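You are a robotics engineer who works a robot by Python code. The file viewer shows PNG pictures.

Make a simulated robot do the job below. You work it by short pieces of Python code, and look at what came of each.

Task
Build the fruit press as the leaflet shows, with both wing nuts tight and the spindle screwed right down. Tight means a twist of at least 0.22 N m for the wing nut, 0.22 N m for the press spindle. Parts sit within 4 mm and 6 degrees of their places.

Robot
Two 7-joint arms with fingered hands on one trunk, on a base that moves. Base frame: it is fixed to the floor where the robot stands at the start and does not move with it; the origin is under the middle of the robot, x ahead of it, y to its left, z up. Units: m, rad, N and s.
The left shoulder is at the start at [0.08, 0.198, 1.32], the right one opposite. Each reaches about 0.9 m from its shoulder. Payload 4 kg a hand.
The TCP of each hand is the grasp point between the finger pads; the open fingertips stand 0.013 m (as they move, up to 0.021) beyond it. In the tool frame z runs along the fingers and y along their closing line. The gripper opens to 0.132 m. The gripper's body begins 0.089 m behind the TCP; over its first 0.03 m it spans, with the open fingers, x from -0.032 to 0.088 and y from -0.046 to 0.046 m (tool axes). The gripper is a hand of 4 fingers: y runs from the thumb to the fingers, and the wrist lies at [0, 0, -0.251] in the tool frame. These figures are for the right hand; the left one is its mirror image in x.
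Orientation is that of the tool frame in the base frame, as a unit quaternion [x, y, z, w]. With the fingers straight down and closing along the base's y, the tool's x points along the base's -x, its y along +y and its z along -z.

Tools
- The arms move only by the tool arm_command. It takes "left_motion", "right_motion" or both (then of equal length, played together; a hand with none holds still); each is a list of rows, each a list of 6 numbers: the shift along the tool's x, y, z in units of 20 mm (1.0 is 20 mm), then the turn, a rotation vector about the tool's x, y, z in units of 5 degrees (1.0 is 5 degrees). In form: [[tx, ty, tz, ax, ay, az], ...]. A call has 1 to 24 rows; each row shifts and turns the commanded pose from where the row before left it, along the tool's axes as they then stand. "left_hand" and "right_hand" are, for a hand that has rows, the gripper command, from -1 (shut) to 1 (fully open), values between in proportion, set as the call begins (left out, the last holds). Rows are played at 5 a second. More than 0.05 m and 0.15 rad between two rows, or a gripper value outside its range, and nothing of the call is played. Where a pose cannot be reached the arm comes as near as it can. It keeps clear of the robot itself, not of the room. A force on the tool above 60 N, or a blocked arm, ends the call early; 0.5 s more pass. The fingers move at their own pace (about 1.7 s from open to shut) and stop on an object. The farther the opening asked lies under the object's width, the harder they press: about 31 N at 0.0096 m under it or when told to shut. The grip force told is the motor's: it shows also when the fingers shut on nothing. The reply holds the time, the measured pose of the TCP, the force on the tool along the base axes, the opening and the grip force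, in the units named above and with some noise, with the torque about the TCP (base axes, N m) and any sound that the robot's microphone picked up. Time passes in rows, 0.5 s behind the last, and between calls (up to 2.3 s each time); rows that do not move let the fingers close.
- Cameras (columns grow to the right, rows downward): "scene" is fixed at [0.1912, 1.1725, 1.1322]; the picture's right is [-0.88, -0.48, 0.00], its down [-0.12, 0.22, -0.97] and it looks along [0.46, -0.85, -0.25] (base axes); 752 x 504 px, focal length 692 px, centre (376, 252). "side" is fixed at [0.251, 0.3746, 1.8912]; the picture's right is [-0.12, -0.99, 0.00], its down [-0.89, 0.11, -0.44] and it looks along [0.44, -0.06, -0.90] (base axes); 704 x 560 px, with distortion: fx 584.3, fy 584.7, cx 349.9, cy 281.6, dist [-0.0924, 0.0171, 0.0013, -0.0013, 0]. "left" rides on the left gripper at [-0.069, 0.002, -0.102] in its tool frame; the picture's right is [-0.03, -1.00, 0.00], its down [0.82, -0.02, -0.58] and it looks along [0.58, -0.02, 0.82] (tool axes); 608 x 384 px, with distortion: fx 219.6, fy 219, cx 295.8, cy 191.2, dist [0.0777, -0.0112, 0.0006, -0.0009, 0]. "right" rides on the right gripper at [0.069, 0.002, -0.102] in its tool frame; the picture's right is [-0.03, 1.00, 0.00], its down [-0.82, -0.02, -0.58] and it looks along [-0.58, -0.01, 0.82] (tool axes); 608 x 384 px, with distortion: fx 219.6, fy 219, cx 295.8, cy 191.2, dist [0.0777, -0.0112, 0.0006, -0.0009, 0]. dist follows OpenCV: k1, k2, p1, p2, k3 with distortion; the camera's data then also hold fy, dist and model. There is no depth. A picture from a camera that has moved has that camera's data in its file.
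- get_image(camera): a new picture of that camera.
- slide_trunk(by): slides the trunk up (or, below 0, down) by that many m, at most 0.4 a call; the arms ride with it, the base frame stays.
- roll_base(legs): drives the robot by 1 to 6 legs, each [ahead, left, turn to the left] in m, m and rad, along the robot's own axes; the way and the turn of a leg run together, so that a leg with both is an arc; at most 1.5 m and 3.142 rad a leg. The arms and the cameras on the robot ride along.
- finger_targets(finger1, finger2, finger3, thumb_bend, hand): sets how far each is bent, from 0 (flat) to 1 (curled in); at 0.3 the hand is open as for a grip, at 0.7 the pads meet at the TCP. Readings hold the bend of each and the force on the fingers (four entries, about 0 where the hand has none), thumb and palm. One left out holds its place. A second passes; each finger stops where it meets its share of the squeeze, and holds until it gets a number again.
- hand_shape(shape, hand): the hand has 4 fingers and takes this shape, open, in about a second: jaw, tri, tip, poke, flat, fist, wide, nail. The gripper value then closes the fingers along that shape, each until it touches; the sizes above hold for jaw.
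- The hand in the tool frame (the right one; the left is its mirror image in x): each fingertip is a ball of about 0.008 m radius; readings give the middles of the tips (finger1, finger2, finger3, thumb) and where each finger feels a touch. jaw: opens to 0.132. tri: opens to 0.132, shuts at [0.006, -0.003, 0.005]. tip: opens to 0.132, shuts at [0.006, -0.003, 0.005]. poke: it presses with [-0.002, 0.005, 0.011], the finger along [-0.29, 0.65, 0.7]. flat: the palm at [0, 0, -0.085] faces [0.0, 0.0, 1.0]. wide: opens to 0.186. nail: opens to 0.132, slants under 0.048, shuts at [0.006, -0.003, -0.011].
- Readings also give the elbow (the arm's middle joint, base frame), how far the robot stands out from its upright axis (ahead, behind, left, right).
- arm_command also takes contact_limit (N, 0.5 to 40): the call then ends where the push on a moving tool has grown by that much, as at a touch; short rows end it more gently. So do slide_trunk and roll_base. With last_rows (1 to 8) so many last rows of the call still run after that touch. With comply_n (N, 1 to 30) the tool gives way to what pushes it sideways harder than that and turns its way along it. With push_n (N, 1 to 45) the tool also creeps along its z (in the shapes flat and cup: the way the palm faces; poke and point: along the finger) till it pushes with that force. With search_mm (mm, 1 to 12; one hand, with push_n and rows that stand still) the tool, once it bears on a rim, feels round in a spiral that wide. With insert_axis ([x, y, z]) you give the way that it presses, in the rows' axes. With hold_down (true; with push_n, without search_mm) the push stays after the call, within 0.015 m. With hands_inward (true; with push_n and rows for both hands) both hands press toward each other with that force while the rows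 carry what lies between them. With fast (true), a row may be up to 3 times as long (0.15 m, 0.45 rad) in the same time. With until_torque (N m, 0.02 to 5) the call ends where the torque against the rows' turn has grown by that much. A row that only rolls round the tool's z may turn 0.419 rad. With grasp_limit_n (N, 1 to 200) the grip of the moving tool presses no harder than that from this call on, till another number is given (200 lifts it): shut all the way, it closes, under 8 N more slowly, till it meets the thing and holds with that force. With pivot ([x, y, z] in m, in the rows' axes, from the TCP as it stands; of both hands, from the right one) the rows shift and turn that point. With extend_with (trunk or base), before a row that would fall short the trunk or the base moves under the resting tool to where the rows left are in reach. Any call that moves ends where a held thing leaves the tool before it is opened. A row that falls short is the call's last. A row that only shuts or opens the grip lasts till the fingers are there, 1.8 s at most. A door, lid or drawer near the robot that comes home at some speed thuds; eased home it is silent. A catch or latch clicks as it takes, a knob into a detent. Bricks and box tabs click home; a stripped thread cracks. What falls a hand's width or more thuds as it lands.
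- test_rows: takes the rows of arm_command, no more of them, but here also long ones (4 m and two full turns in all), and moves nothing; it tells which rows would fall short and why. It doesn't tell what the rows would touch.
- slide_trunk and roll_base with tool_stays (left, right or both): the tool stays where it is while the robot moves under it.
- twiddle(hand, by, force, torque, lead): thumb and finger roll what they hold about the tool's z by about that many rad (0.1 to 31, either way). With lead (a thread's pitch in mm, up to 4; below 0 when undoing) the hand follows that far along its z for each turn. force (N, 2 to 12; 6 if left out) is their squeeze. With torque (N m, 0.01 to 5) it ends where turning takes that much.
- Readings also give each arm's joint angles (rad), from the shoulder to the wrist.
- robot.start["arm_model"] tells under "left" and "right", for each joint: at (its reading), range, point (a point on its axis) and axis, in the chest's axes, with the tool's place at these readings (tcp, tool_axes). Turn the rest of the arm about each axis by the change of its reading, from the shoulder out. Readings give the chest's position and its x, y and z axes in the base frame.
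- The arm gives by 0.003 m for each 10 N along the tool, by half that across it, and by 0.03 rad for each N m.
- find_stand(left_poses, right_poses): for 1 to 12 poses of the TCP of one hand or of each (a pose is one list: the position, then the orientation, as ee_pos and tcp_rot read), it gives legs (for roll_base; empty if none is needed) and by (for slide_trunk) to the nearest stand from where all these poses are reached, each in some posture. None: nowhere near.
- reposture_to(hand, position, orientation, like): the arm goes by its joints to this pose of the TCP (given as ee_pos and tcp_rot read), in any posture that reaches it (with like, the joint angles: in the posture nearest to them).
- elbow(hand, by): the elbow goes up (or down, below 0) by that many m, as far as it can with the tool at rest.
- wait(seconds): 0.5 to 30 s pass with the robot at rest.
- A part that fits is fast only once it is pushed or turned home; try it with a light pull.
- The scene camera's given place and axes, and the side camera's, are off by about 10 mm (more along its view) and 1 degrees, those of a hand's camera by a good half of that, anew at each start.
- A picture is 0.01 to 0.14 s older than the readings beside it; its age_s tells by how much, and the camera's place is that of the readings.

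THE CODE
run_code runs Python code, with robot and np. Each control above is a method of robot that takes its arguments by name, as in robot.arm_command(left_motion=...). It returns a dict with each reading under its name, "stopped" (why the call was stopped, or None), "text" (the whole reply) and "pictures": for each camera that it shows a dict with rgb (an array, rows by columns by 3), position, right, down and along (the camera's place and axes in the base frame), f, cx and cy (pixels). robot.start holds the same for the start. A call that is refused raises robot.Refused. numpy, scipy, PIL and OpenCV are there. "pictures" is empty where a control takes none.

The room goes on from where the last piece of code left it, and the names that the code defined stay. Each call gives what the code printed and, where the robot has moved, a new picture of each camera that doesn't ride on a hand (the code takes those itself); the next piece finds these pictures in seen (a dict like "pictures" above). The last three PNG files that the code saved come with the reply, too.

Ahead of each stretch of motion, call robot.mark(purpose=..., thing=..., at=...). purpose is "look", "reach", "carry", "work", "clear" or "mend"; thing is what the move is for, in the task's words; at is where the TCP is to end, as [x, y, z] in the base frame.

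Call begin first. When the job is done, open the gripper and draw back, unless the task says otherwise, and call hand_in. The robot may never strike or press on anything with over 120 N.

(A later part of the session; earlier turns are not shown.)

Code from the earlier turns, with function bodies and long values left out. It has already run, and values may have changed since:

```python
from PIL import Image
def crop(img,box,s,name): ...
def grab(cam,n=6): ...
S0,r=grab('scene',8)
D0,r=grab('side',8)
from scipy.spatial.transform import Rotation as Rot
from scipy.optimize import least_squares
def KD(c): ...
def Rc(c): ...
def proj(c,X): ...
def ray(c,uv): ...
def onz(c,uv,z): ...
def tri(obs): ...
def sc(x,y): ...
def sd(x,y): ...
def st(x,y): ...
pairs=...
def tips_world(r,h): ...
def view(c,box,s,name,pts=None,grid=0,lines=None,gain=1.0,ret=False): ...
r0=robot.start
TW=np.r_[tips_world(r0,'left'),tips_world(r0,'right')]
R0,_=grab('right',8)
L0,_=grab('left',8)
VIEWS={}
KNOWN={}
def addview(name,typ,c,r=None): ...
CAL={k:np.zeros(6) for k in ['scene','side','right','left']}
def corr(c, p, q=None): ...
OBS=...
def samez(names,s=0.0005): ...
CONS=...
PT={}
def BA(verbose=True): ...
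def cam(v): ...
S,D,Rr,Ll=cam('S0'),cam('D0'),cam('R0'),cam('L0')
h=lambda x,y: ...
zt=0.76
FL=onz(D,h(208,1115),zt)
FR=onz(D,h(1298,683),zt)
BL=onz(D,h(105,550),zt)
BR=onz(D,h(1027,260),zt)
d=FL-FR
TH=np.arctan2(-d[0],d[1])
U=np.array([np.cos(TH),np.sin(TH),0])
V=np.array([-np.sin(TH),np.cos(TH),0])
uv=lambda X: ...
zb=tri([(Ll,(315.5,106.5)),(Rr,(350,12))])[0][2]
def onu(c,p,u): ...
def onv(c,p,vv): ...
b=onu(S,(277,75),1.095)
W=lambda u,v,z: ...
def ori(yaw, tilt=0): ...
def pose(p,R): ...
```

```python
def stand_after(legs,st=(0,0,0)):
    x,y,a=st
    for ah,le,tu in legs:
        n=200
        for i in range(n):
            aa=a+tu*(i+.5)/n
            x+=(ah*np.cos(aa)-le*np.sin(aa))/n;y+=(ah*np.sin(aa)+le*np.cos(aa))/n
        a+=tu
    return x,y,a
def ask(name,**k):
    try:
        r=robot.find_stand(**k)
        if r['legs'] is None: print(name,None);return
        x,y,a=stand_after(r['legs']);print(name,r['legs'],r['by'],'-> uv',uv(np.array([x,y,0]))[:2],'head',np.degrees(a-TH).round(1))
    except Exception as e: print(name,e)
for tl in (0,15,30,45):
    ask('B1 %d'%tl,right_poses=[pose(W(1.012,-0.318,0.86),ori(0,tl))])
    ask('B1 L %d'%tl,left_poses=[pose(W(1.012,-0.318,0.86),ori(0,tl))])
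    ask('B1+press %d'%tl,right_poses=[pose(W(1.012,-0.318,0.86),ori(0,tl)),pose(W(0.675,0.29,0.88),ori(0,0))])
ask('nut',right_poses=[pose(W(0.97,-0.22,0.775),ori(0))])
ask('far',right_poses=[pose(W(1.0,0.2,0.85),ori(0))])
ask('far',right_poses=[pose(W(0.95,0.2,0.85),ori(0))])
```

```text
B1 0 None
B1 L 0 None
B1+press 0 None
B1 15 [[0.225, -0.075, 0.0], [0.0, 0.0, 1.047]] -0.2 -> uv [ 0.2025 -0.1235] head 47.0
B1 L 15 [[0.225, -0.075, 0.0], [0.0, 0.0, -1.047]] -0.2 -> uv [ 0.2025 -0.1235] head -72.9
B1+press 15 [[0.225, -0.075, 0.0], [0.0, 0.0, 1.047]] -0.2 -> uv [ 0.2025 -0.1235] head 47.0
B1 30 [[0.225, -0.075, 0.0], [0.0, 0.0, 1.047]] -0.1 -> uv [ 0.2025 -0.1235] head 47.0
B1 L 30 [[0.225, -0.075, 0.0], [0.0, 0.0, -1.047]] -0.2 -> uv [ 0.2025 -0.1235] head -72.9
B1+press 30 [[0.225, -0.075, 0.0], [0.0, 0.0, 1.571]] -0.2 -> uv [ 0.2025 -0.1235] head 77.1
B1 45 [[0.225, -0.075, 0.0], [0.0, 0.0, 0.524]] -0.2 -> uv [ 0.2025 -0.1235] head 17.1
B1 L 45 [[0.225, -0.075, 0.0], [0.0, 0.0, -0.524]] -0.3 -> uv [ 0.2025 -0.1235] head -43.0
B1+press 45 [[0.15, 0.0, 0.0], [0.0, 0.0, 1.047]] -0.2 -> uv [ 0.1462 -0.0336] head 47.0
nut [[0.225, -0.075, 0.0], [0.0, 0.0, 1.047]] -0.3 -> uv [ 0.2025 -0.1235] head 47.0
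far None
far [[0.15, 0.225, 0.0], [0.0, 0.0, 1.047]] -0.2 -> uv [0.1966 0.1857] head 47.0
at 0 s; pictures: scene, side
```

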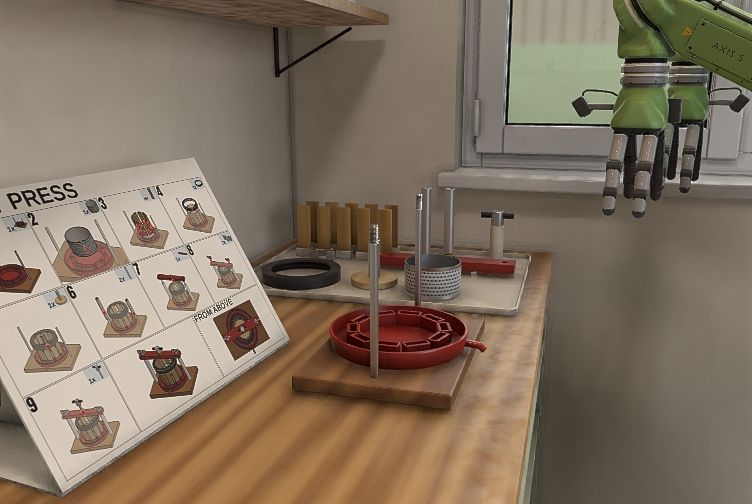

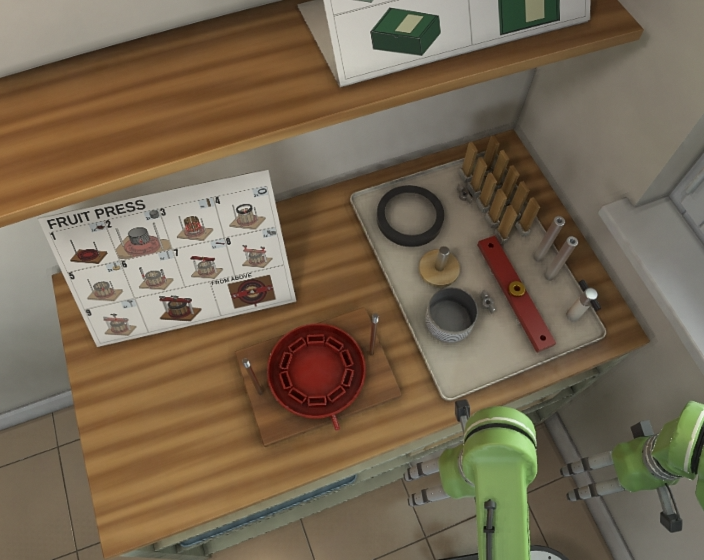

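```python
AM=robot.start['arm_model']
def fk(hand,q,chest_p,chest_R):
    m=AM[hand];R=np.eye(3);t=np.zeros(3);pts=[];axs=[]
    for i in range(7):
        p=np.array(m['point'][i]);a=np.array(m['axis'][i]);a=a/np.linalg.norm(a)
        pts.append(R@p+t);axs.append(R@a)
        Ri=Rot.from_rotvec(a*(q[i]-m['at'][i])).as_matrix()
        t=t+R@(p-Ri@p);R=R@Ri
    tcp=R@np.array(m['tcp'])+t;Rt=R@np.array(m['tool_axes']).T
    return chest_R@tcp+chest_p,chest_R@Rt,np.array(pts)@chest_R.T+chest_p,np.array(axs)@chest_R.T
def ik(hand,p,R,q0,cp,cR,it=60):
    rng=np.array(AM[hand]['range']);q=np.array(q0,float)
    for k in range(it):
        t,Rt,P_,A=fk(hand,q,cp,cR)
        e=np.r_[p-t,0.3*Rot.from_matrix(R@Rt.T).as_rotvec()]
        if np.linalg.norm(e)<2e-4: break
        J=np.r_[np.cross(A,t-P_).T,0.3*A.T]
        free=np.ones(7)
        for _ in range(3):
            Jf=J*free;dq=Jf.T@np.linalg.solve(Jf@Jf.T+1e-4*np.eye(6),e)
            hit=((q<=rng[:,0]+1e-6)&(dq<0))|((q>=rng[:,1]-1e-6)&(dq>0))
            if not hit.any():break
            free[hit]=0
        dq*=min(1,0.25/(np.abs(dq).max()+1e-9))
        q=np.clip(q+dq,rng[:,0],rng[:,1])
    return q,np.linalg.norm(e)
def chest(u,v,head,z): return W(u,v,z),Rot.from_euler('z',TH+np.radians(head)).as_matrix()
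q0=np.array(r0['right_joint angles'])
def chk(ch,lst):
    for n,p,R in lst:
        best=None
        for q7 in (-2,0,2):
            qq=q0.copy();qq[0]=0.3;qq[1]=0;qq[2]=.8;qq[3]=.8;qq[5]=2.2;qq[6]=q7
            q,e=ik('right',p,R,qq,*ch)
            if best is None or e<best[1]-1e-4: best=(q,e)
        q,e=best;P_=fk('right',q,*ch)[2]
        print('%-10s e=%.4f'%(n,e),q.round(2),'elbows',uv(P_[2]).round(2),uv(P_[3]).round(2),'wrist',uv(P_[5]).round(2))
lst=[('B1 t20',W(1.012,-0.318,0.86),ori(0,20)),('B1 t20 f',W(1.012,-0.318,0.86),ori(180,-20)),('B1 t10',W(1.012,-0.318,0.86),ori(0,10)),('B2 t0',W(.967,-0.318,0.86),ori(0,0)),('A1 t0',W(1.012,-0.263,0.86),ori(0,0)),('B5',W(0.83,-0.32,0.86),ori(0)),
('basket',W(0.686,-0.062,0.8),ori(0)),('press',W(0.673,0.233,0.82),ori(0)),('press',W(0.673,0.29,0.88),ori(90)),('press',W(0.673,0.29,0.88),ori(-90)),('hoop',W(0.948,-0.089,0.77),ori(0)),('sleeve',W(0.704,-0.316,0.89),ori(0)),
('rodL hi',W(0.675,0.348,1.11),ori(45)),('rodL',W(0.675,0.348,0.9),ori(45)),('spindle',W(0.603,-0.318,0.86),ori(0)),('nut',W(0.97,-0.22,0.77),ori(0)),('nut2',W(0.69,-0.14,0.77),ori(0))]
for z in (1.32,1.22,1.15):
    print(z);chk(chest(0.2025,-0.11,47,z),lst)
```

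```text
1.32
B1 t20     e=0.0000 [ 1.07  0.44  0.95  0.04  0.45 -1.29 -1.49] elbows [ 0.47 -0.2   1.17] [ 0.64 -0.25  1.17] wrist [ 0.93 -0.32  1.1 ]
B1 t20 f   e=0.0000 [ 1.07  0.46  0.52  0.68  2.76  1.57 -2.29] elbows [ 0.47 -0.2   1.17] [ 0.63 -0.24  1.11] wrist [ 0.93 -0.32  1.1 ]
B1 t10     e=0.0000 [ 1.05  0.77  0.58  0.04  0.46 -1.45 -1.39] elbows [ 0.51 -0.21  1.2 ] [ 0.68 -0.25  1.2 ] wrist [ 0.97 -0.32  1.11]
B2 t0      e=0.0000 [1.05 0.7  0.49 0.32 2.56 1.84 0.76] elbows [ 0.51 -0.21  1.19] [ 0.67 -0.25  1.16] wrist [ 0.97 -0.32  1.11]
A1 t0      e=0.0024 [ 0.94  1.24 -0.21  0.33  0.48 -1.62 -1.21] elbows [ 0.56 -0.21  1.27] [ 0.72 -0.23  1.21] wrist [ 1.01 -0.26  1.11]
B5         e=0.0000 [ 1.12 -0.14  1.6   0.03  0.56 -1.8  -1.31] elbows [ 0.38 -0.18  1.15] [ 0.54 -0.23  1.17] wrist [ 0.83 -0.32  1.11]
basket     e=0.0000 [ 0.41 -0.42  0.66  1.58  2.31  2.29  1.15] elbows [ 0.34 -0.21  1.17] [ 0.41 -0.18  1.01] wrist [ 0.69 -0.06  1.05]
press      e=0.0000 [-0.18  0.38  0.28  1.09  2.38  2.17  1.81] elbows [ 0.43 -0.13  1.16] [ 0.51 -0.02  1.05] wrist [0.67 0.23 1.07]
press      e=0.0000 [-0.23  0.65  0.11  1.06  2.3   2.3   0.21] elbows [ 0.45 -0.1   1.19] [0.52 0.03 1.09] wrist [0.67 0.29 1.13]
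press      e=0.0000 [-0.23  0.45  0.69  0.53  2.44  2.07 -2.79] elbows [ 0.44 -0.12  1.17] [0.52 0.02 1.13] wrist [0.67 0.29 1.13]
hoop       e=0.0001 [0.64 0.75 0.06 0.6  2.63 1.69 1.24] elbows [ 0.51 -0.17  1.2 ] [ 0.66 -0.14  1.11] wrist [ 0.95 -0.09  1.02]
sleeve     e=0.0000 [ 1.22 -0.84  1.66  0.94  0.77 -2.19 -1.2 ] elbows [ 0.29 -0.14  1.21] [ 0.42 -0.2   1.12] wrist [ 0.7  -0.32  1.14]
rodL hi    e=0.0000 [-0.28  1.02  0.45  0.58  1.88  2.83  0.62] elbows [ 0.47 -0.06  1.23] [0.54 0.09 1.25] wrist [0.67 0.35 1.36]
rodL       e=0.0001 [-0.28  1.01 -0.14  0.83  2.43  2.09  1.17] elbows [ 0.47 -0.06  1.23] [0.53 0.07 1.15] wrist [0.67 0.35 1.15]
spindle    e=0.0000 [ 1.4  -1.15  1.47  1.39  0.73 -2.12 -1.42] elbows [ 0.27 -0.1   1.25] [ 0.35 -0.15  1.1 ] wrist [ 0.6  -0.32  1.11]
nut        e=0.0001 [ 0.88  0.96  0.08  0.15  0.4  -1.4  -1.23] elbows [ 0.54 -0.19  1.22] [ 0.7  -0.2   1.17] wrist [ 0.97 -0.22  1.02]
nut2       e=0.0001 [ 0.66 -0.48  0.65  1.55  2.41  2.13  1.  ] elbows [ 0.32 -0.2   1.17] [ 0.39 -0.19  1.01] wrist [ 0.69 -0.14  1.02]
1.22
B1 t20     e=0.0000 [ 1.07  0.41  1.2   0.03  0.54 -1.56 -1.37] elbows [ 0.47 -0.2   1.07] [ 0.63 -0.24  1.11] wrist [ 0.93 -0.32  1.1 ]
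B1 t20 f   e=0.0001 [ 1.07  0.44  0.73  0.72  2.62  1.88 -2.4 ] elbows [ 0.47 -0.2   1.07] [ 0.63 -0.24  1.04] wrist [ 0.93 -0.32  1.1 ]
B1 t10     e=0.0000 [ 1.05  0.7   0.88  0.04  0.57 -1.74 -1.26] elbows [ 0.51 -0.21  1.09] [ 0.67 -0.25  1.13] wrist [ 0.97 -0.32  1.11]
B2 t0      e=0.0000 [ 1.05  0.69  0.9   0.04  0.66 -1.99 -1.14] elbows [ 0.51 -0.21  1.09] [ 0.67 -0.25  1.13] wrist [ 0.97 -0.32  1.11]
A1 t0      e=0.0001 [ 0.94  1.    0.51  0.04  0.6  -1.88 -1.09] elbows [ 0.54 -0.2   1.13] [ 0.71 -0.23  1.15] wrist [ 1.01 -0.26  1.11]
B5         e=0.0000 [ 1.12 -0.16  1.61  0.37  0.84 -2.3  -1.03] elbows [ 0.38 -0.18  1.05] [ 0.54 -0.23  1.07] wrist [ 0.83 -0.32  1.11]
basket     e=0.0001 [ 0.41 -0.53  1.01  1.57  1.89  2.82  0.73] elbows [ 0.32 -0.22  1.08] [ 0.42 -0.18  0.94] wrist [ 0.69 -0.06  1.05]
press      e=0.0000 [-0.18  0.39  0.41  1.22  1.99  2.7   1.42] elbows [ 0.44 -0.13  1.06] [ 0.51 -0.01  0.97] wrist [0.67 0.23 1.07]
press      e=0.0000 [-0.23  0.63  0.37  1.03  1.92  2.79 -0.17] elbows [ 0.45 -0.1   1.08] [0.53 0.04 1.03] wrist [0.67 0.29 1.13]
press      e=0.0000 [-0.23  0.61  0.42  1.    1.94  2.76  3.  ] elbows [ 0.45 -0.1   1.08] [0.53 0.04 1.03] wrist [0.67 0.29 1.13]
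hoop       e=0.0000 [ 0.64  0.52  0.91  0.04  0.55 -1.77 -0.84] elbows [ 0.48 -0.17  1.07] [ 0.65 -0.14  1.09] wrist [ 0.95 -0.09  1.02]
sleeve     e=0.0049 [ 1.22 -0.74  1.66  1.15  1.3  -2.86 -0.68] elbows [ 0.3  -0.14  1.1 ] [ 0.44 -0.2   1.02] wrist [ 0.7  -0.32  1.14]
rodL hi    e=0.0000 [-0.28  1.28  0.54  0.23  1.86  2.85  0.6 ] elbows [ 0.47 -0.04  1.17] [0.54 0.09 1.25] wrist [0.67 0.35 1.36]
rodL       e=0.0000 [-0.28  1.03 -0.04  0.96  2.12  2.55  0.86] elbows [ 0.47 -0.06  1.13] [0.54 0.08 1.07] wrist [0.67 0.35 1.15]
spindle    e=0.0001 [ 1.4  -1.1   1.52  1.62  1.92  2.78 -0.23] elbows [ 0.28 -0.11  1.14] [ 0.36 -0.16  1.01] wrist [ 0.6  -0.32  1.11]
nut        e=0.0000 [ 0.88  0.64  0.78  0.04  0.54 -1.74 -1.09] elbows [ 0.5  -0.19  1.09] [ 0.67 -0.2   1.09] wrist [ 0.97 -0.22  1.02]
nut2       e=0.0000 [ 0.66 -0.59  0.94  1.62  2.08  2.6   0.67] elbows [ 0.31 -0.2   1.08] [ 0.4  -0.19  0.94] wrist [ 0.69 -0.14  1.02]
1.15
B1 t20     e=0.0001 [ 1.06  0.47  1.28  0.03  0.62 -1.74 -1.28] elbows [ 0.48 -0.21  1.  ] [ 0.63 -0.24  1.07] wrist [ 0.93 -0.32  1.1 ]
B1 t20 f   e=0.0000 [ 1.07  0.49  0.84  0.69  2.52  2.07 -2.49] elbows [ 0.48 -0.21  1.  ] [ 0.64 -0.25  1.  ] wrist [ 0.93 -0.32  1.1 ]
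B1 t10     e=0.0001 [ 1.05  0.75  0.97  0.04  0.66 -1.93 -1.17] elbows [ 0.51 -0.21  1.03] [ 0.67 -0.25  1.09] wrist [ 0.97 -0.32  1.11]
B2 t0      e=0.0000 [ 1.05  0.75  0.98  0.04  0.78 -2.2  -1.02] elbows [ 0.51 -0.21  1.03] [ 0.67 -0.25  1.09] wrist [ 0.97 -0.32  1.11]
A1 t0      e=0.0000 [ 0.94  1.03  0.62  0.04  0.7  -2.08 -0.99] elbows [ 0.54 -0.2   1.06] [ 0.71 -0.23  1.11] wrist [ 1.01 -0.26  1.11]
B5         e=0.0000 [ 1.12 -0.07  1.64  0.42  1.1  -2.65 -0.77] elbows [ 0.39 -0.18  0.98] [ 0.55 -0.23  1.02] wrist [ 0.83 -0.32  1.11]
basket     e=0.0001 [ 0.41 -0.8   1.59  1.27  1.85  2.85  0.7 ] elbows [ 0.29 -0.24  1.03] [ 0.42 -0.18  0.94] wrist [ 0.69 -0.06  1.05]
press      e=0.0000 [-0.18  0.21  1.1   0.68  2.03  2.65  1.46] elbows [ 0.42 -0.16  0.99] [ 0.51 -0.01  0.98] wrist [0.67 0.23 1.07]
press      e=0.0000 [-0.23  0.57  0.85  0.63  1.86  2.85 -0.23] elbows [ 0.45 -0.11  1.01] [0.53 0.04 1.02] wrist [0.67 0.29 1.13]
press      e=0.0000 [-0.23  0.55  1.19  0.13  2.23  2.4  -3.  ] elbows [ 0.44 -0.11  1.01] [0.52 0.03 1.07] wrist [0.67 0.29 1.13]
hoop       e=0.0000 [0.64 0.56 0.51 0.81 2.22 2.42 0.82] elbows [ 0.49 -0.17  1.01] [ 0.65 -0.14  0.96] wrist [ 0.95 -0.09  1.02]
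sleeve     e=0.0563 [ 1.22 -0.78  1.66  1.31  1.3  -2.86 -0.68] elbows [ 0.29 -0.14  1.03] [ 0.43 -0.2   0.95] wrist [ 0.68 -0.31  1.1 ]
rodL hi    e=0.0000 [-0.28  1.64  0.27  0.15  1.85  2.85  0.59] elbows [ 0.48 -0.04  1.16] [0.54 0.09 1.25] wrist [0.67 0.35 1.36]
rodL       e=0.0000 [-0.28  1.    0.28  0.76  1.92  2.78  0.66] elbows [ 0.47 -0.06  1.06] [0.54 0.09 1.05] wrist [0.67 0.35 1.15]
spindle    e=0.0368 [ 1.4  -1.15  1.66  1.62  1.84  2.86 -0.3 ] elbows [ 0.27 -0.1   1.08] [ 0.37 -0.16  0.95] wrist [ 0.6  -0.32  1.08]
nut        e=0.0001 [ 0.88  0.6   0.96  0.04  0.64 -1.96 -0.99] elbows [ 0.5  -0.19  1.01] [ 0.66 -0.2   1.05] wrist [ 0.97 -0.22  1.02]
nut2       e=0.0001 [ 0.66 -0.77  1.36  1.47  1.85  2.85  0.45] elbows [ 0.29 -0.21  1.03] [ 0.41 -0.19  0.91] wrist [ 0.69 -0.14  1.02]
at 0 s; pictures: none, as the robot has not moved
```

```python
r=robot.get_image(camera='right');print(r.keys())
ps=[];rs=[]
for i in range(12):
    c=robot.get_image(camera='right')['pictures']['right'];ps.append(c['position']);rs.append(Rot.from_matrix(Rc(c)@Rc(R0).T).as_rotvec())
print(np.array(ps)[:5],np.std(ps,0),np.std(rs,0))
Rt=Rot.from_quat(r0['right_tcp_rot']).as_matrix()
print('mount',Rt.T@(np.mean(ps,0)-np.array(r0['right_ee_pos'])),Rt.T@Rc(R0))
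print(r0['right_ee_pos'],r0['right_tcp_rot'],r0['right_fingertips'])
t,Rk,_,_=fk('right',q0,np.array(r0['chest position']),np.array(r0['chest axes']).T);print(t,Rk)
```

```text
dict_keys(['stopped', 'text', 'taken', 'pictures'])
[[ 0.2424 -0.0547  1.0769]
 [ 0.2424 -0.0547  1.0769]
 [ 0.2424 -0.0547  1.0769]
 [ 0.2424 -0.0547  1.0769]
 [ 0.2424 -0.0547  1.0769]] [0. 0. 0.] [0. 0. 0.]
mount [ 0.0696  0.0016 -0.1005] [[-0.0239 -0.816  -0.5775]
 [ 0.9997 -0.02   -0.013 ]
 [-0.0009 -0.5777  0.8163]]
[0.312, -0.0563, 0.9764] [0.0, 1.0, 0.0, 0.0] [[0.0191, 0.0739, 0.0044], [-0.0182, 0.0746, 0.0051], [-0.0183, -0.0738, 0.0054], [0.0184, -0.0741, 0.0059]]
[ 0.3125 -0.0558  0.976 ] [[-1.      0.0011 -0.0016]
 [ 0.0011  1.      0.0001]
 [ 0.0016  0.0001 -1.    ]]
at 0 s; pictures: none, as the robot has not moved
```

```python
LOG=[]
def show(r,hand='right'):
    print('t',r['t'],'stop',r['stopped'],'uvz',uv(np.array(r[hand+'_ee_pos'])),'F',r[hand+'_force'],'T',r[hand+'_wrist_torque'],'w',r[hand+'_width'],'g',r[hand+'_finger_force'],'q',r[hand+'_joint angles'])
def arc(dx,dy,th):
    if abs(th)<1e-6: return [dx,dy,0.]
    c,s_=np.cos(th/2),np.sin(th/2);k=(th/2)/s_
    return [float(k*(c*dx+s_*dy)),float(k*(-s_*dx+c*dy)),float(th)]
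robot.mark(purpose='reach',thing='strainer basket (drive to the stand at the table)',at=[float(x) for x in W(0.456,0.081,0.976)])
r=robot.roll_base(legs=[arc(0.12,-0.01,0.75)])
LOG.append(r);print(r['text']);print(r['pictures'].keys())
R1,_=grab('right',6);L1,_=grab('left',6);r1=r
view(R1,(0,0,608,384),2.4,'a.png',grid=20)
view(L1,(0,0,608,384),2.4,'b.png',grid=20)
```

```text
t: 2.5
left_ee_pos: [0.2411, 0.357, 0.9751]
left_tcp_rot: [-0.37, 0.929, 0.0, 0.001]
left_force: [-0.6, -0.3, -0.3]
left_wrist_torque: [-0.01, 0.02, 0.01]
left_width: 0.1319
left_finger_force: 0.1
left_shape: jaw
left_bend: [0.3, 0.3, 0.3, 0.3]
left_finger forces: [0.0, 0.1, 0.1, 0.1, 0.1, 0.0]
left_fingertips: [[-0.0188, 0.0744, 0.0053], [0.0185, 0.0745, 0.004], [0.0177, -0.0738, 0.0055], [-0.0182, -0.0735, 0.0051]]
left_joint angles: [-0.052, -1.08, 1.662, 1.463, 1.908, 2.796, -2.752]
left_elbow: [0.0215, 0.1738, 1.1193]
right_ee_pos: [0.3825, 0.1622, 0.9757]
right_tcp_rot: [-0.369, 0.929, 0.0, 0.0]
right_force: [-0.2, -0.1, -0.6]
right_wrist_torque: [0.01, 0.02, -0.04]
right_width: 0.1319
right_finger_force: 0.1
right_shape: jaw
right_bend: [0.3, 0.3, 0.3, 0.3]
right_finger forces: [0.0, 0.0, 0.1, 0.0, 0.1, 0.1]
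right_fingertips: [[0.0191, 0.0739, 0.0044], [-0.0182, 0.0746, 0.0051], [-0.0183, -0.0738, 0.0054], [0.0184, -0.0741, 0.0059]]
right_joint angles: [-0.545, -1.011, 1.634, 1.438, 1.847, 2.861, 0.82]
right_elbow: [0.3065, -0.113, 1.1165]
trunk travel left (down, up): [-0.729, 0.111]
robot x, y, heading: [0.1165, -0.0111, 0.751]
stands out: [0.436, 0.275, 0.275, 0.35]
chest position: [0.1164, -0.0088, 1.3201]
chest axes: [[0.7276, 0.686, 0.0004], [-0.686, 0.7276, -0.0002], [-0.0004, -0.0002, 1.0]]
dict_keys([])
at 3 s; pictures: scene, side, a.png, b.png
```

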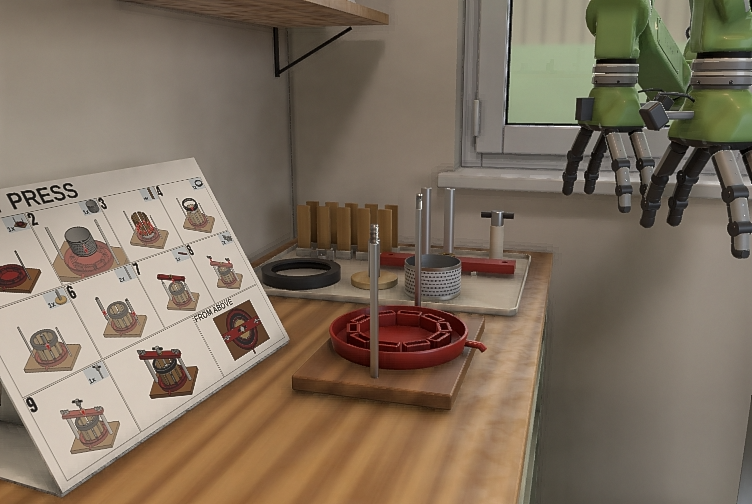

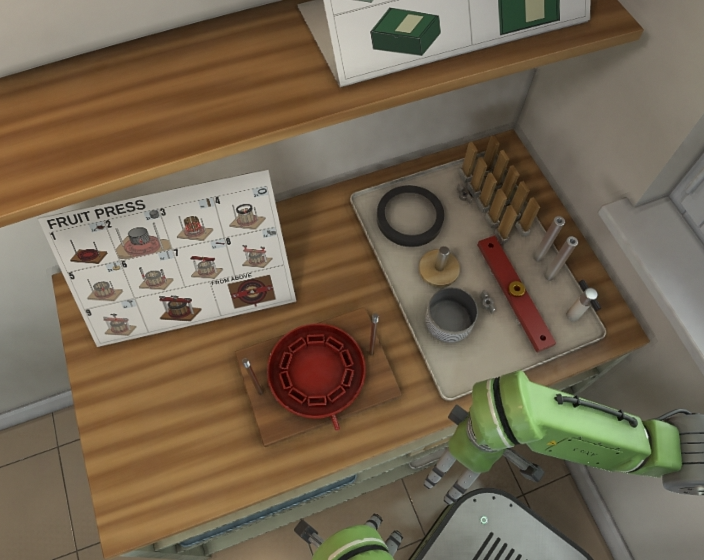

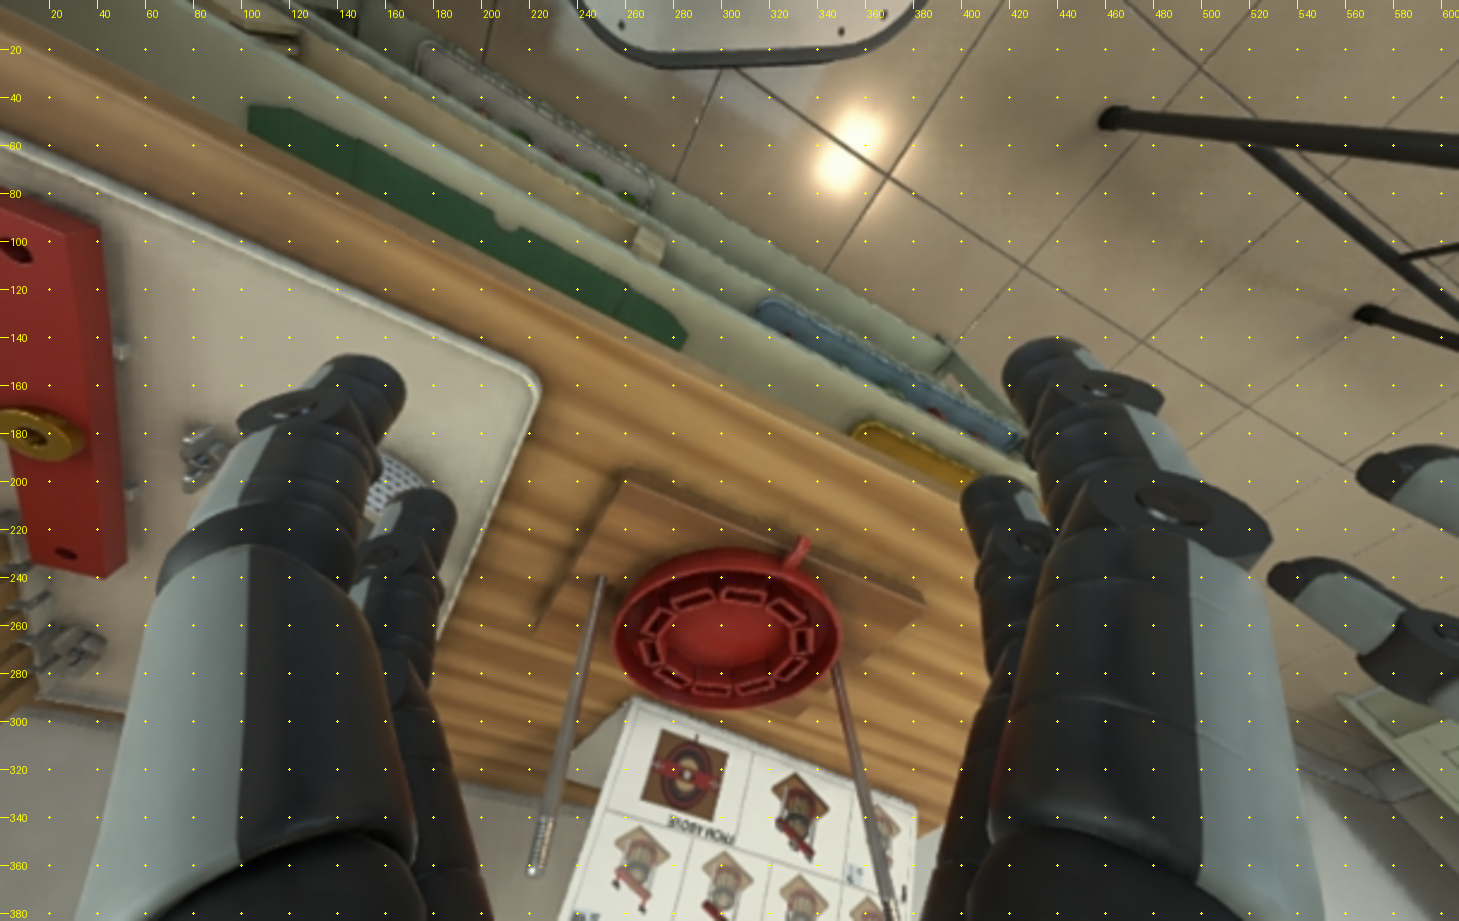

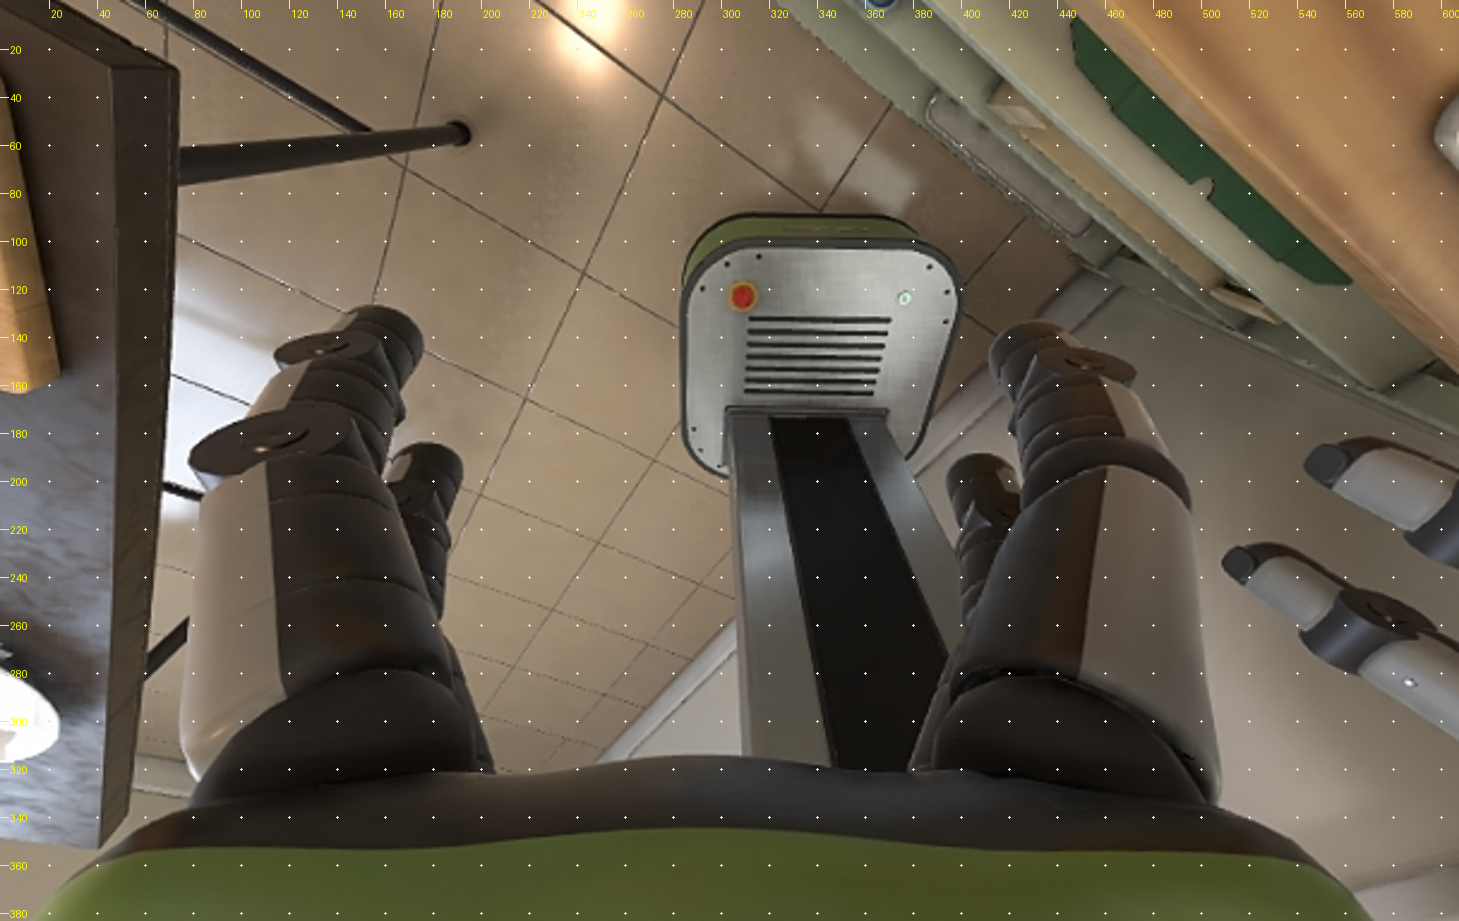

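```python
S1,_=grab('scene',4);D1,_=grab('side',4)
x,y,a=r1['robot x, y, heading'];x,y=0.1165,-0.010;a=0.754
g=W(0.2,-0.11,0);d=Rot.from_euler('z',-a).apply(g-np.array([x,y,0]))
leg=arc(d[0],d[1],1.047-a);print(leg)
r=robot.roll_base(legs=[leg]);LOG.append(r);print(r['text'])
R2,_=grab('right',6);L2,_=grab('left',6);r2=r;S2,_=grab('scene',4);D2,_=grab('side',4)
view(R2,(0,0,608,384),2.4,'a.png',grid=20)
for c,r in ((R0,r0),(R1,r1),(R2,r2)):
    Rt=Rot.from_quat(r['right_tcp_rot']).as_matrix()
    print('mount',Rt.T@(c['position']-np.array(r['right_ee_pos'])),Rot.from_matrix(Rt.T@Rc(c)).as_rotvec())
```

```text
[0.02305404495560042, -0.11371422837278258, 0.2929999999999999]
t: 4.5
left_ee_pos: [0.2352, 0.3259, 0.9754]
left_tcp_rot: [-0.502, 0.865, 0.0, -0.001]
left_force: [-0.6, 0.1, 0.3]
left_wrist_torque: [0.01, 0.06, -0.04]
left_width: 0.1319
left_finger_force: 0.1
left_shape: jaw
left_bend: [0.3, 0.3, 0.3, 0.3]
left_finger forces: [0.1, 0.0, 0.0, 0.0, 0.2, 0.1]
left_fingertips: [[-0.0188, 0.0744, 0.0053], [0.0185, 0.0745, 0.004], [0.0177, -0.0738, 0.0055], [-0.0182, -0.0735, 0.0051]]
left_joint angles: [-0.054, -1.08, 1.662, 1.463, 1.908, 2.796, -2.752]
left_elbow: [0.0773, 0.0821, 1.1184]
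right_ee_pos: [0.4272, 0.1808, 0.9753]
right_tcp_rot: [-0.501, 0.865, 0.0, -0.001]
right_force: [0.0, 0.5, 0.0]
right_wrist_torque: [0.02, 0.03, 0.01]
right_width: 0.1319
right_finger_force: 0.1
right_shape: jaw
right_bend: [0.3, 0.3, 0.3, 0.3]
right_finger forces: [0.0, 0.0, 0.0, 0.0, 0.0, 0.1]
right_fingertips: [[0.0191, 0.0739, 0.0044], [-0.0182, 0.0746, 0.0051], [-0.0183, -0.0738, 0.0054], [0.0184, -0.0741, 0.0059]]
right_joint angles: [-0.545, -1.011, 1.634, 1.438, 1.848, 2.861, 0.82]
right_elbow: [0.4333, -0.1031, 1.117]
trunk travel left (down, up): [-0.729, 0.111]
robot x, y, heading: [0.2229, -0.0629, 1.053]
stands out: [0.438, 0.275, 0.275, 0.351]
chest position: [0.224, -0.062, 1.3194]
chest axes: [[0.4966, 0.868, -0.001], [-0.868, 0.4966, 0.0011], [0.0014, 0.0004, 1.0]]
mount [ 0.0696  0.0016 -0.1005] [-0.4788 -0.4889  1.5396]
mount [ 0.0679  0.0031 -0.1024] [-0.4775 -0.4883  1.5401]
mount [ 0.0702  0.0016 -0.1019] [-0.4763 -0.4914  1.5418]
at 4 s; pictures: scene, side, a.png
```

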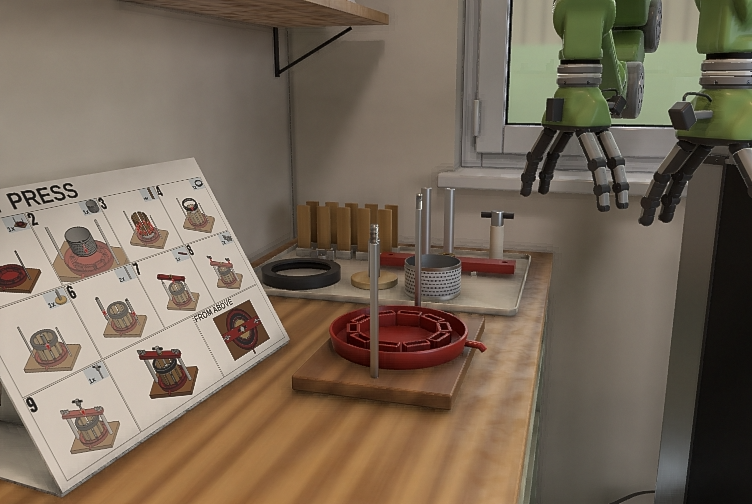

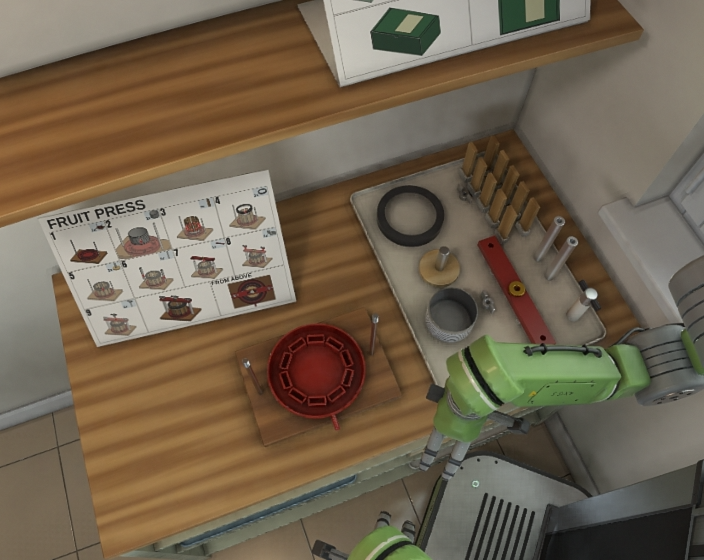

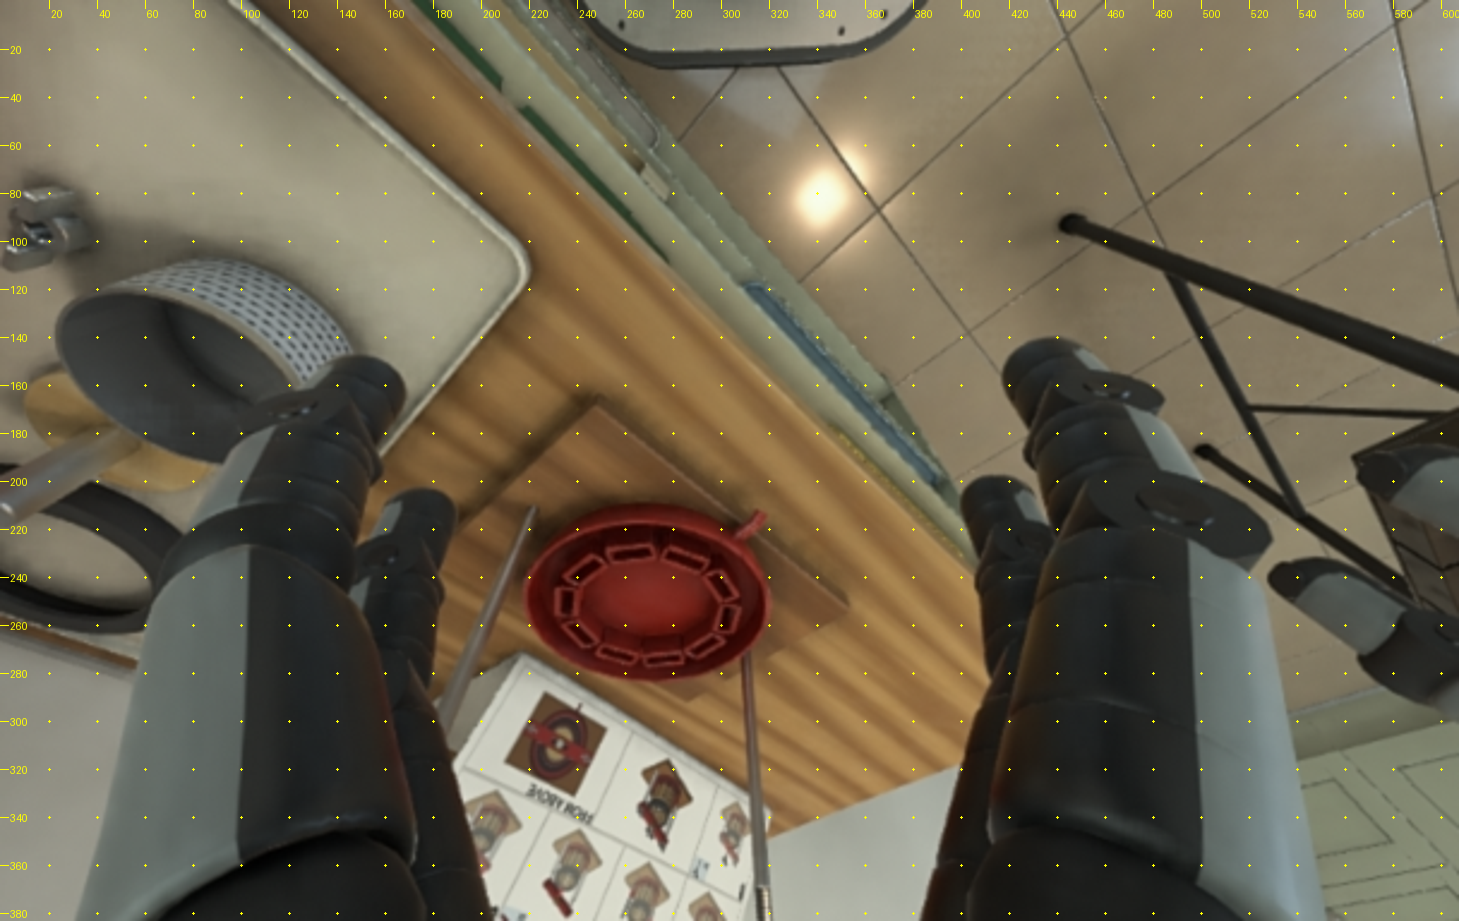

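```python
from scipy.ndimage import map_coordinates,gaussian_filter
from scipy.optimize import minimize
addview('R1','right',R1,r1);addview('R2','right',R2,r2)
def ring_pts(cx,cy,z,yaw,rad,hl,hw,n=8):
    out=[]
    for k in range(10):
        a=yaw+np.radians(90+36*k);nn=np.array([np.cos(a),np.sin(a),0]);tt=np.array([-np.sin(a),np.cos(a),0])
        c=np.array([cx,cy,z])+rad*nn
        s_=np.linspace(-1,1,n)[:,None]*0.9;s2=np.linspace(-1,1,3)[:,None]*0.6
        out.append(np.r_[c+hw*nn+s_*hl*tt,c-hw*nn+s_*hl*tt,c+hl*tt+s2*hw*nn,c-hl*tt+s2*hw*nn])
    return np.array(out)
def ridge(c,ch=0):
    a=c['rgb'].astype(np.float32);g=a[...,0]*0.5+a[...,1]
    return gaussian_filter(g,0.5)-gaussian_filter(g,2.0)
def samp(img,uv_): return map_coordinates(img,[uv_[:,1],uv_[:,0]],order=3,prefilter=False,mode='nearest')
def fit_ring(c,x0,free,ks=range(10)):
    img=ridge(c);x0=np.array(x0,float);sc_=np.array([.001,.001,.001,.01,.001,.001,.001])
    def f(y):
        x=x0.copy();x[free]+=y*sc_[free]
        return -samp(img,proj(c,ring_pts(*x)[list(ks)].reshape(-1,3))).mean()
    best=None
    for dx in (-3,0,3):
        for dy in (-3,0,3):
            y=np.zeros(len(free));y[0]=dx;y[1]=dy
            s_=minimize(f,y,method='Powell',options=dict(xtol=1e-2,ftol=1e-5))
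            if best is None or s_.fun<best.fun:best=s_
    x=x0.copy();x[free]+=best.x*sc_[free];return x,best.fun
g0=[0.6033,0.3782,0.802,TH,0.056,0.015,0.0055]
ims=[]
for v in ('D0','R1','R2','S0'):
    x,fv=fit_ring(cam(v),g0,[0,1,3,4,5,6]);print(v,x,np.degrees(x[3]),fv)
    pp=proj(cam(v),ring_pts(*x).reshape(-1,3));m=pp.mean(0).astype(int)
    ims.append(view(cam(v),(m[0]-60,m[1]-45,m[0]+60,m[1]+45),6,None,ret=True,lines=[[p,p+0.15] for p in pp]))
def mosaic(ims,cols,name):
    w=max(i.width for i in ims);hh=max(i.height for i in ims);rows=(len(ims)+cols-1)//cols
    M=Image.new('RGB',(w*cols,hh*rows))
    for i,im in enumerate(ims):M.paste(im,((i%cols)*w,(i//cols)*hh))
    M.save(name)
mosaic(ims,2,'a.png')
```

```text
D0 [0.6018 0.3851 0.802  0.2153 0.0554 0.0139 0.0069] 12.333766845204446 -5.9895463
R1 [0.6044 0.3883 0.802  0.2118 0.0558 0.0146 0.007 ] 12.134817079846847 -7.060731
R2 [0.6057 0.3879 0.802  0.2108 0.0559 0.0097 0.0071] 12.07589686269826 -6.0501766
S0 [0.5998 0.3689 0.802  0.2404 0.0552 0.0162 0.0073] 13.775183989655178 -13.17572
at 4 s; pictures: a.png
```

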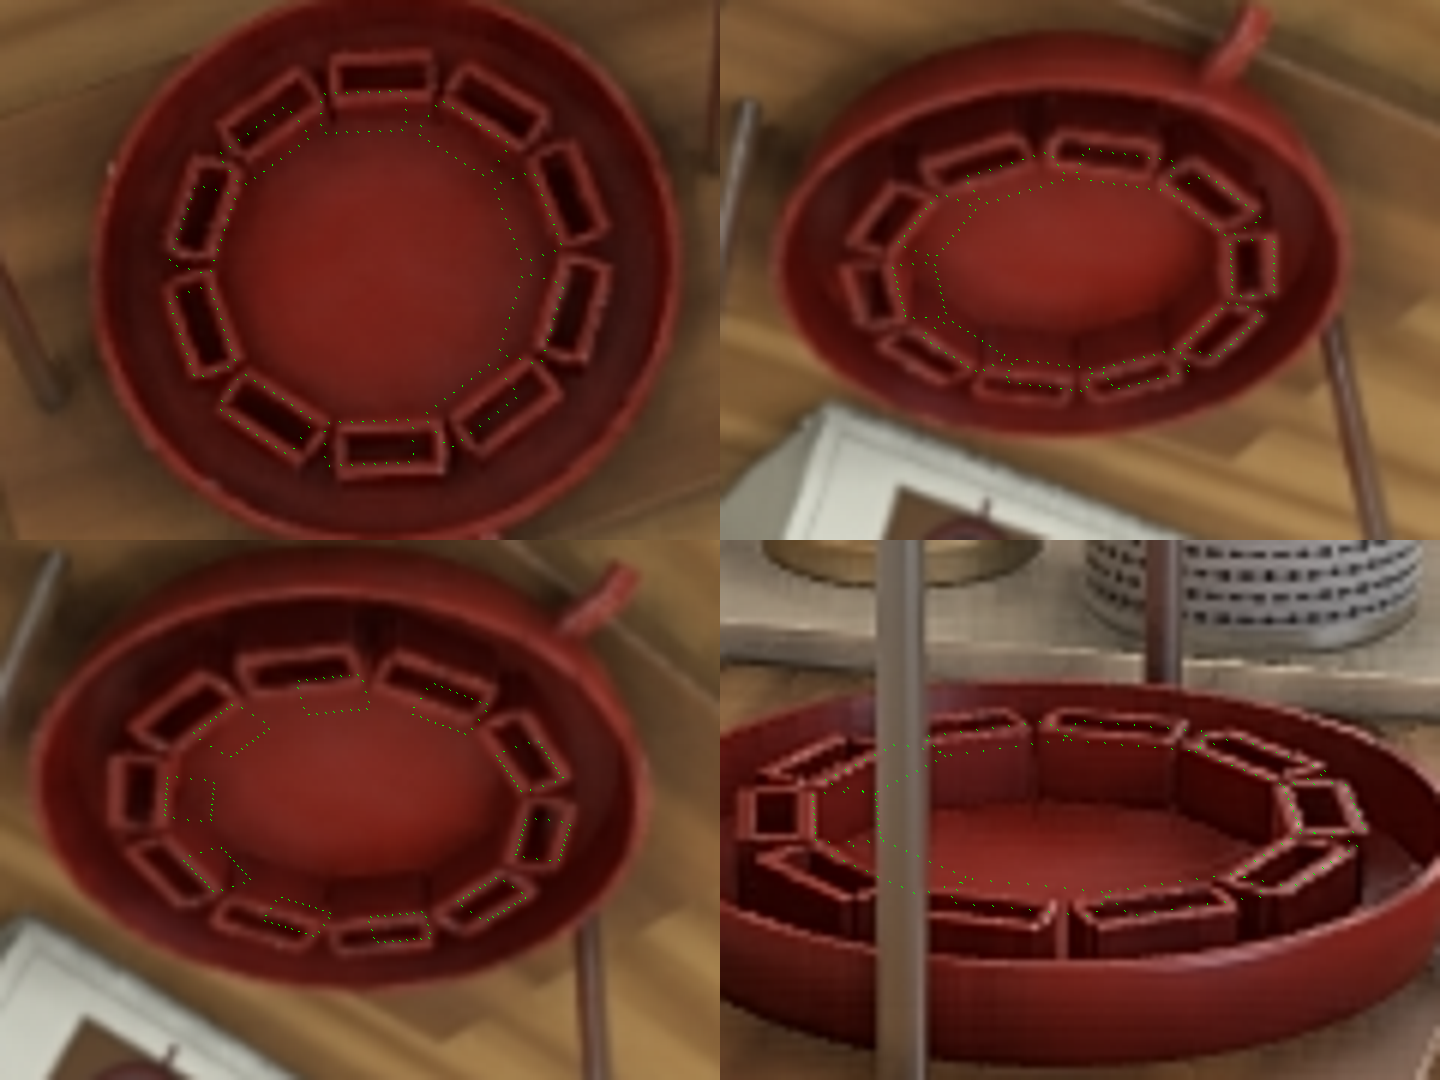

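```python
g0=[0.6045,0.378,0.802,TH,0.0625,0.016,0.007]
ims=[];RF={}
for v in ('D0','R1','R2','S0'):
    x,fv=fit_ring(cam(v),g0,[0,1,2,3,5,6]);print(v,x,np.degrees(x[3]),fv);RF[v]=x
    pp=proj(cam(v),ring_pts(*x).reshape(-1,3));m=pp.mean(0).astype(int)
    ims.append(view(cam(v),(m[0]-60,m[1]-45,m[0]+60,m[1]+45),6,None,ret=True,lines=[[p,p+0.15] for p in pp]))
mosaic(ims,2,'a.png')
```

```text
D0 [0.606  0.3779 0.8014 0.2171 0.0625 0.0156 0.0069] 12.436195182808104 -22.372477
R1 [0.6092 0.3817 0.8029 0.2206 0.0625 0.0153 0.0072] 12.638038822572751 -19.963243
R2 [0.6099 0.3807 0.8033 0.2173 0.0625 0.0154 0.0071] 12.450891106736856 -20.791218
S0 [0.6067 0.3727 0.8023 0.2196 0.0625 0.0157 0.0071] 12.582036346065154 -31.373281
at 4 s; pictures: a.png
```

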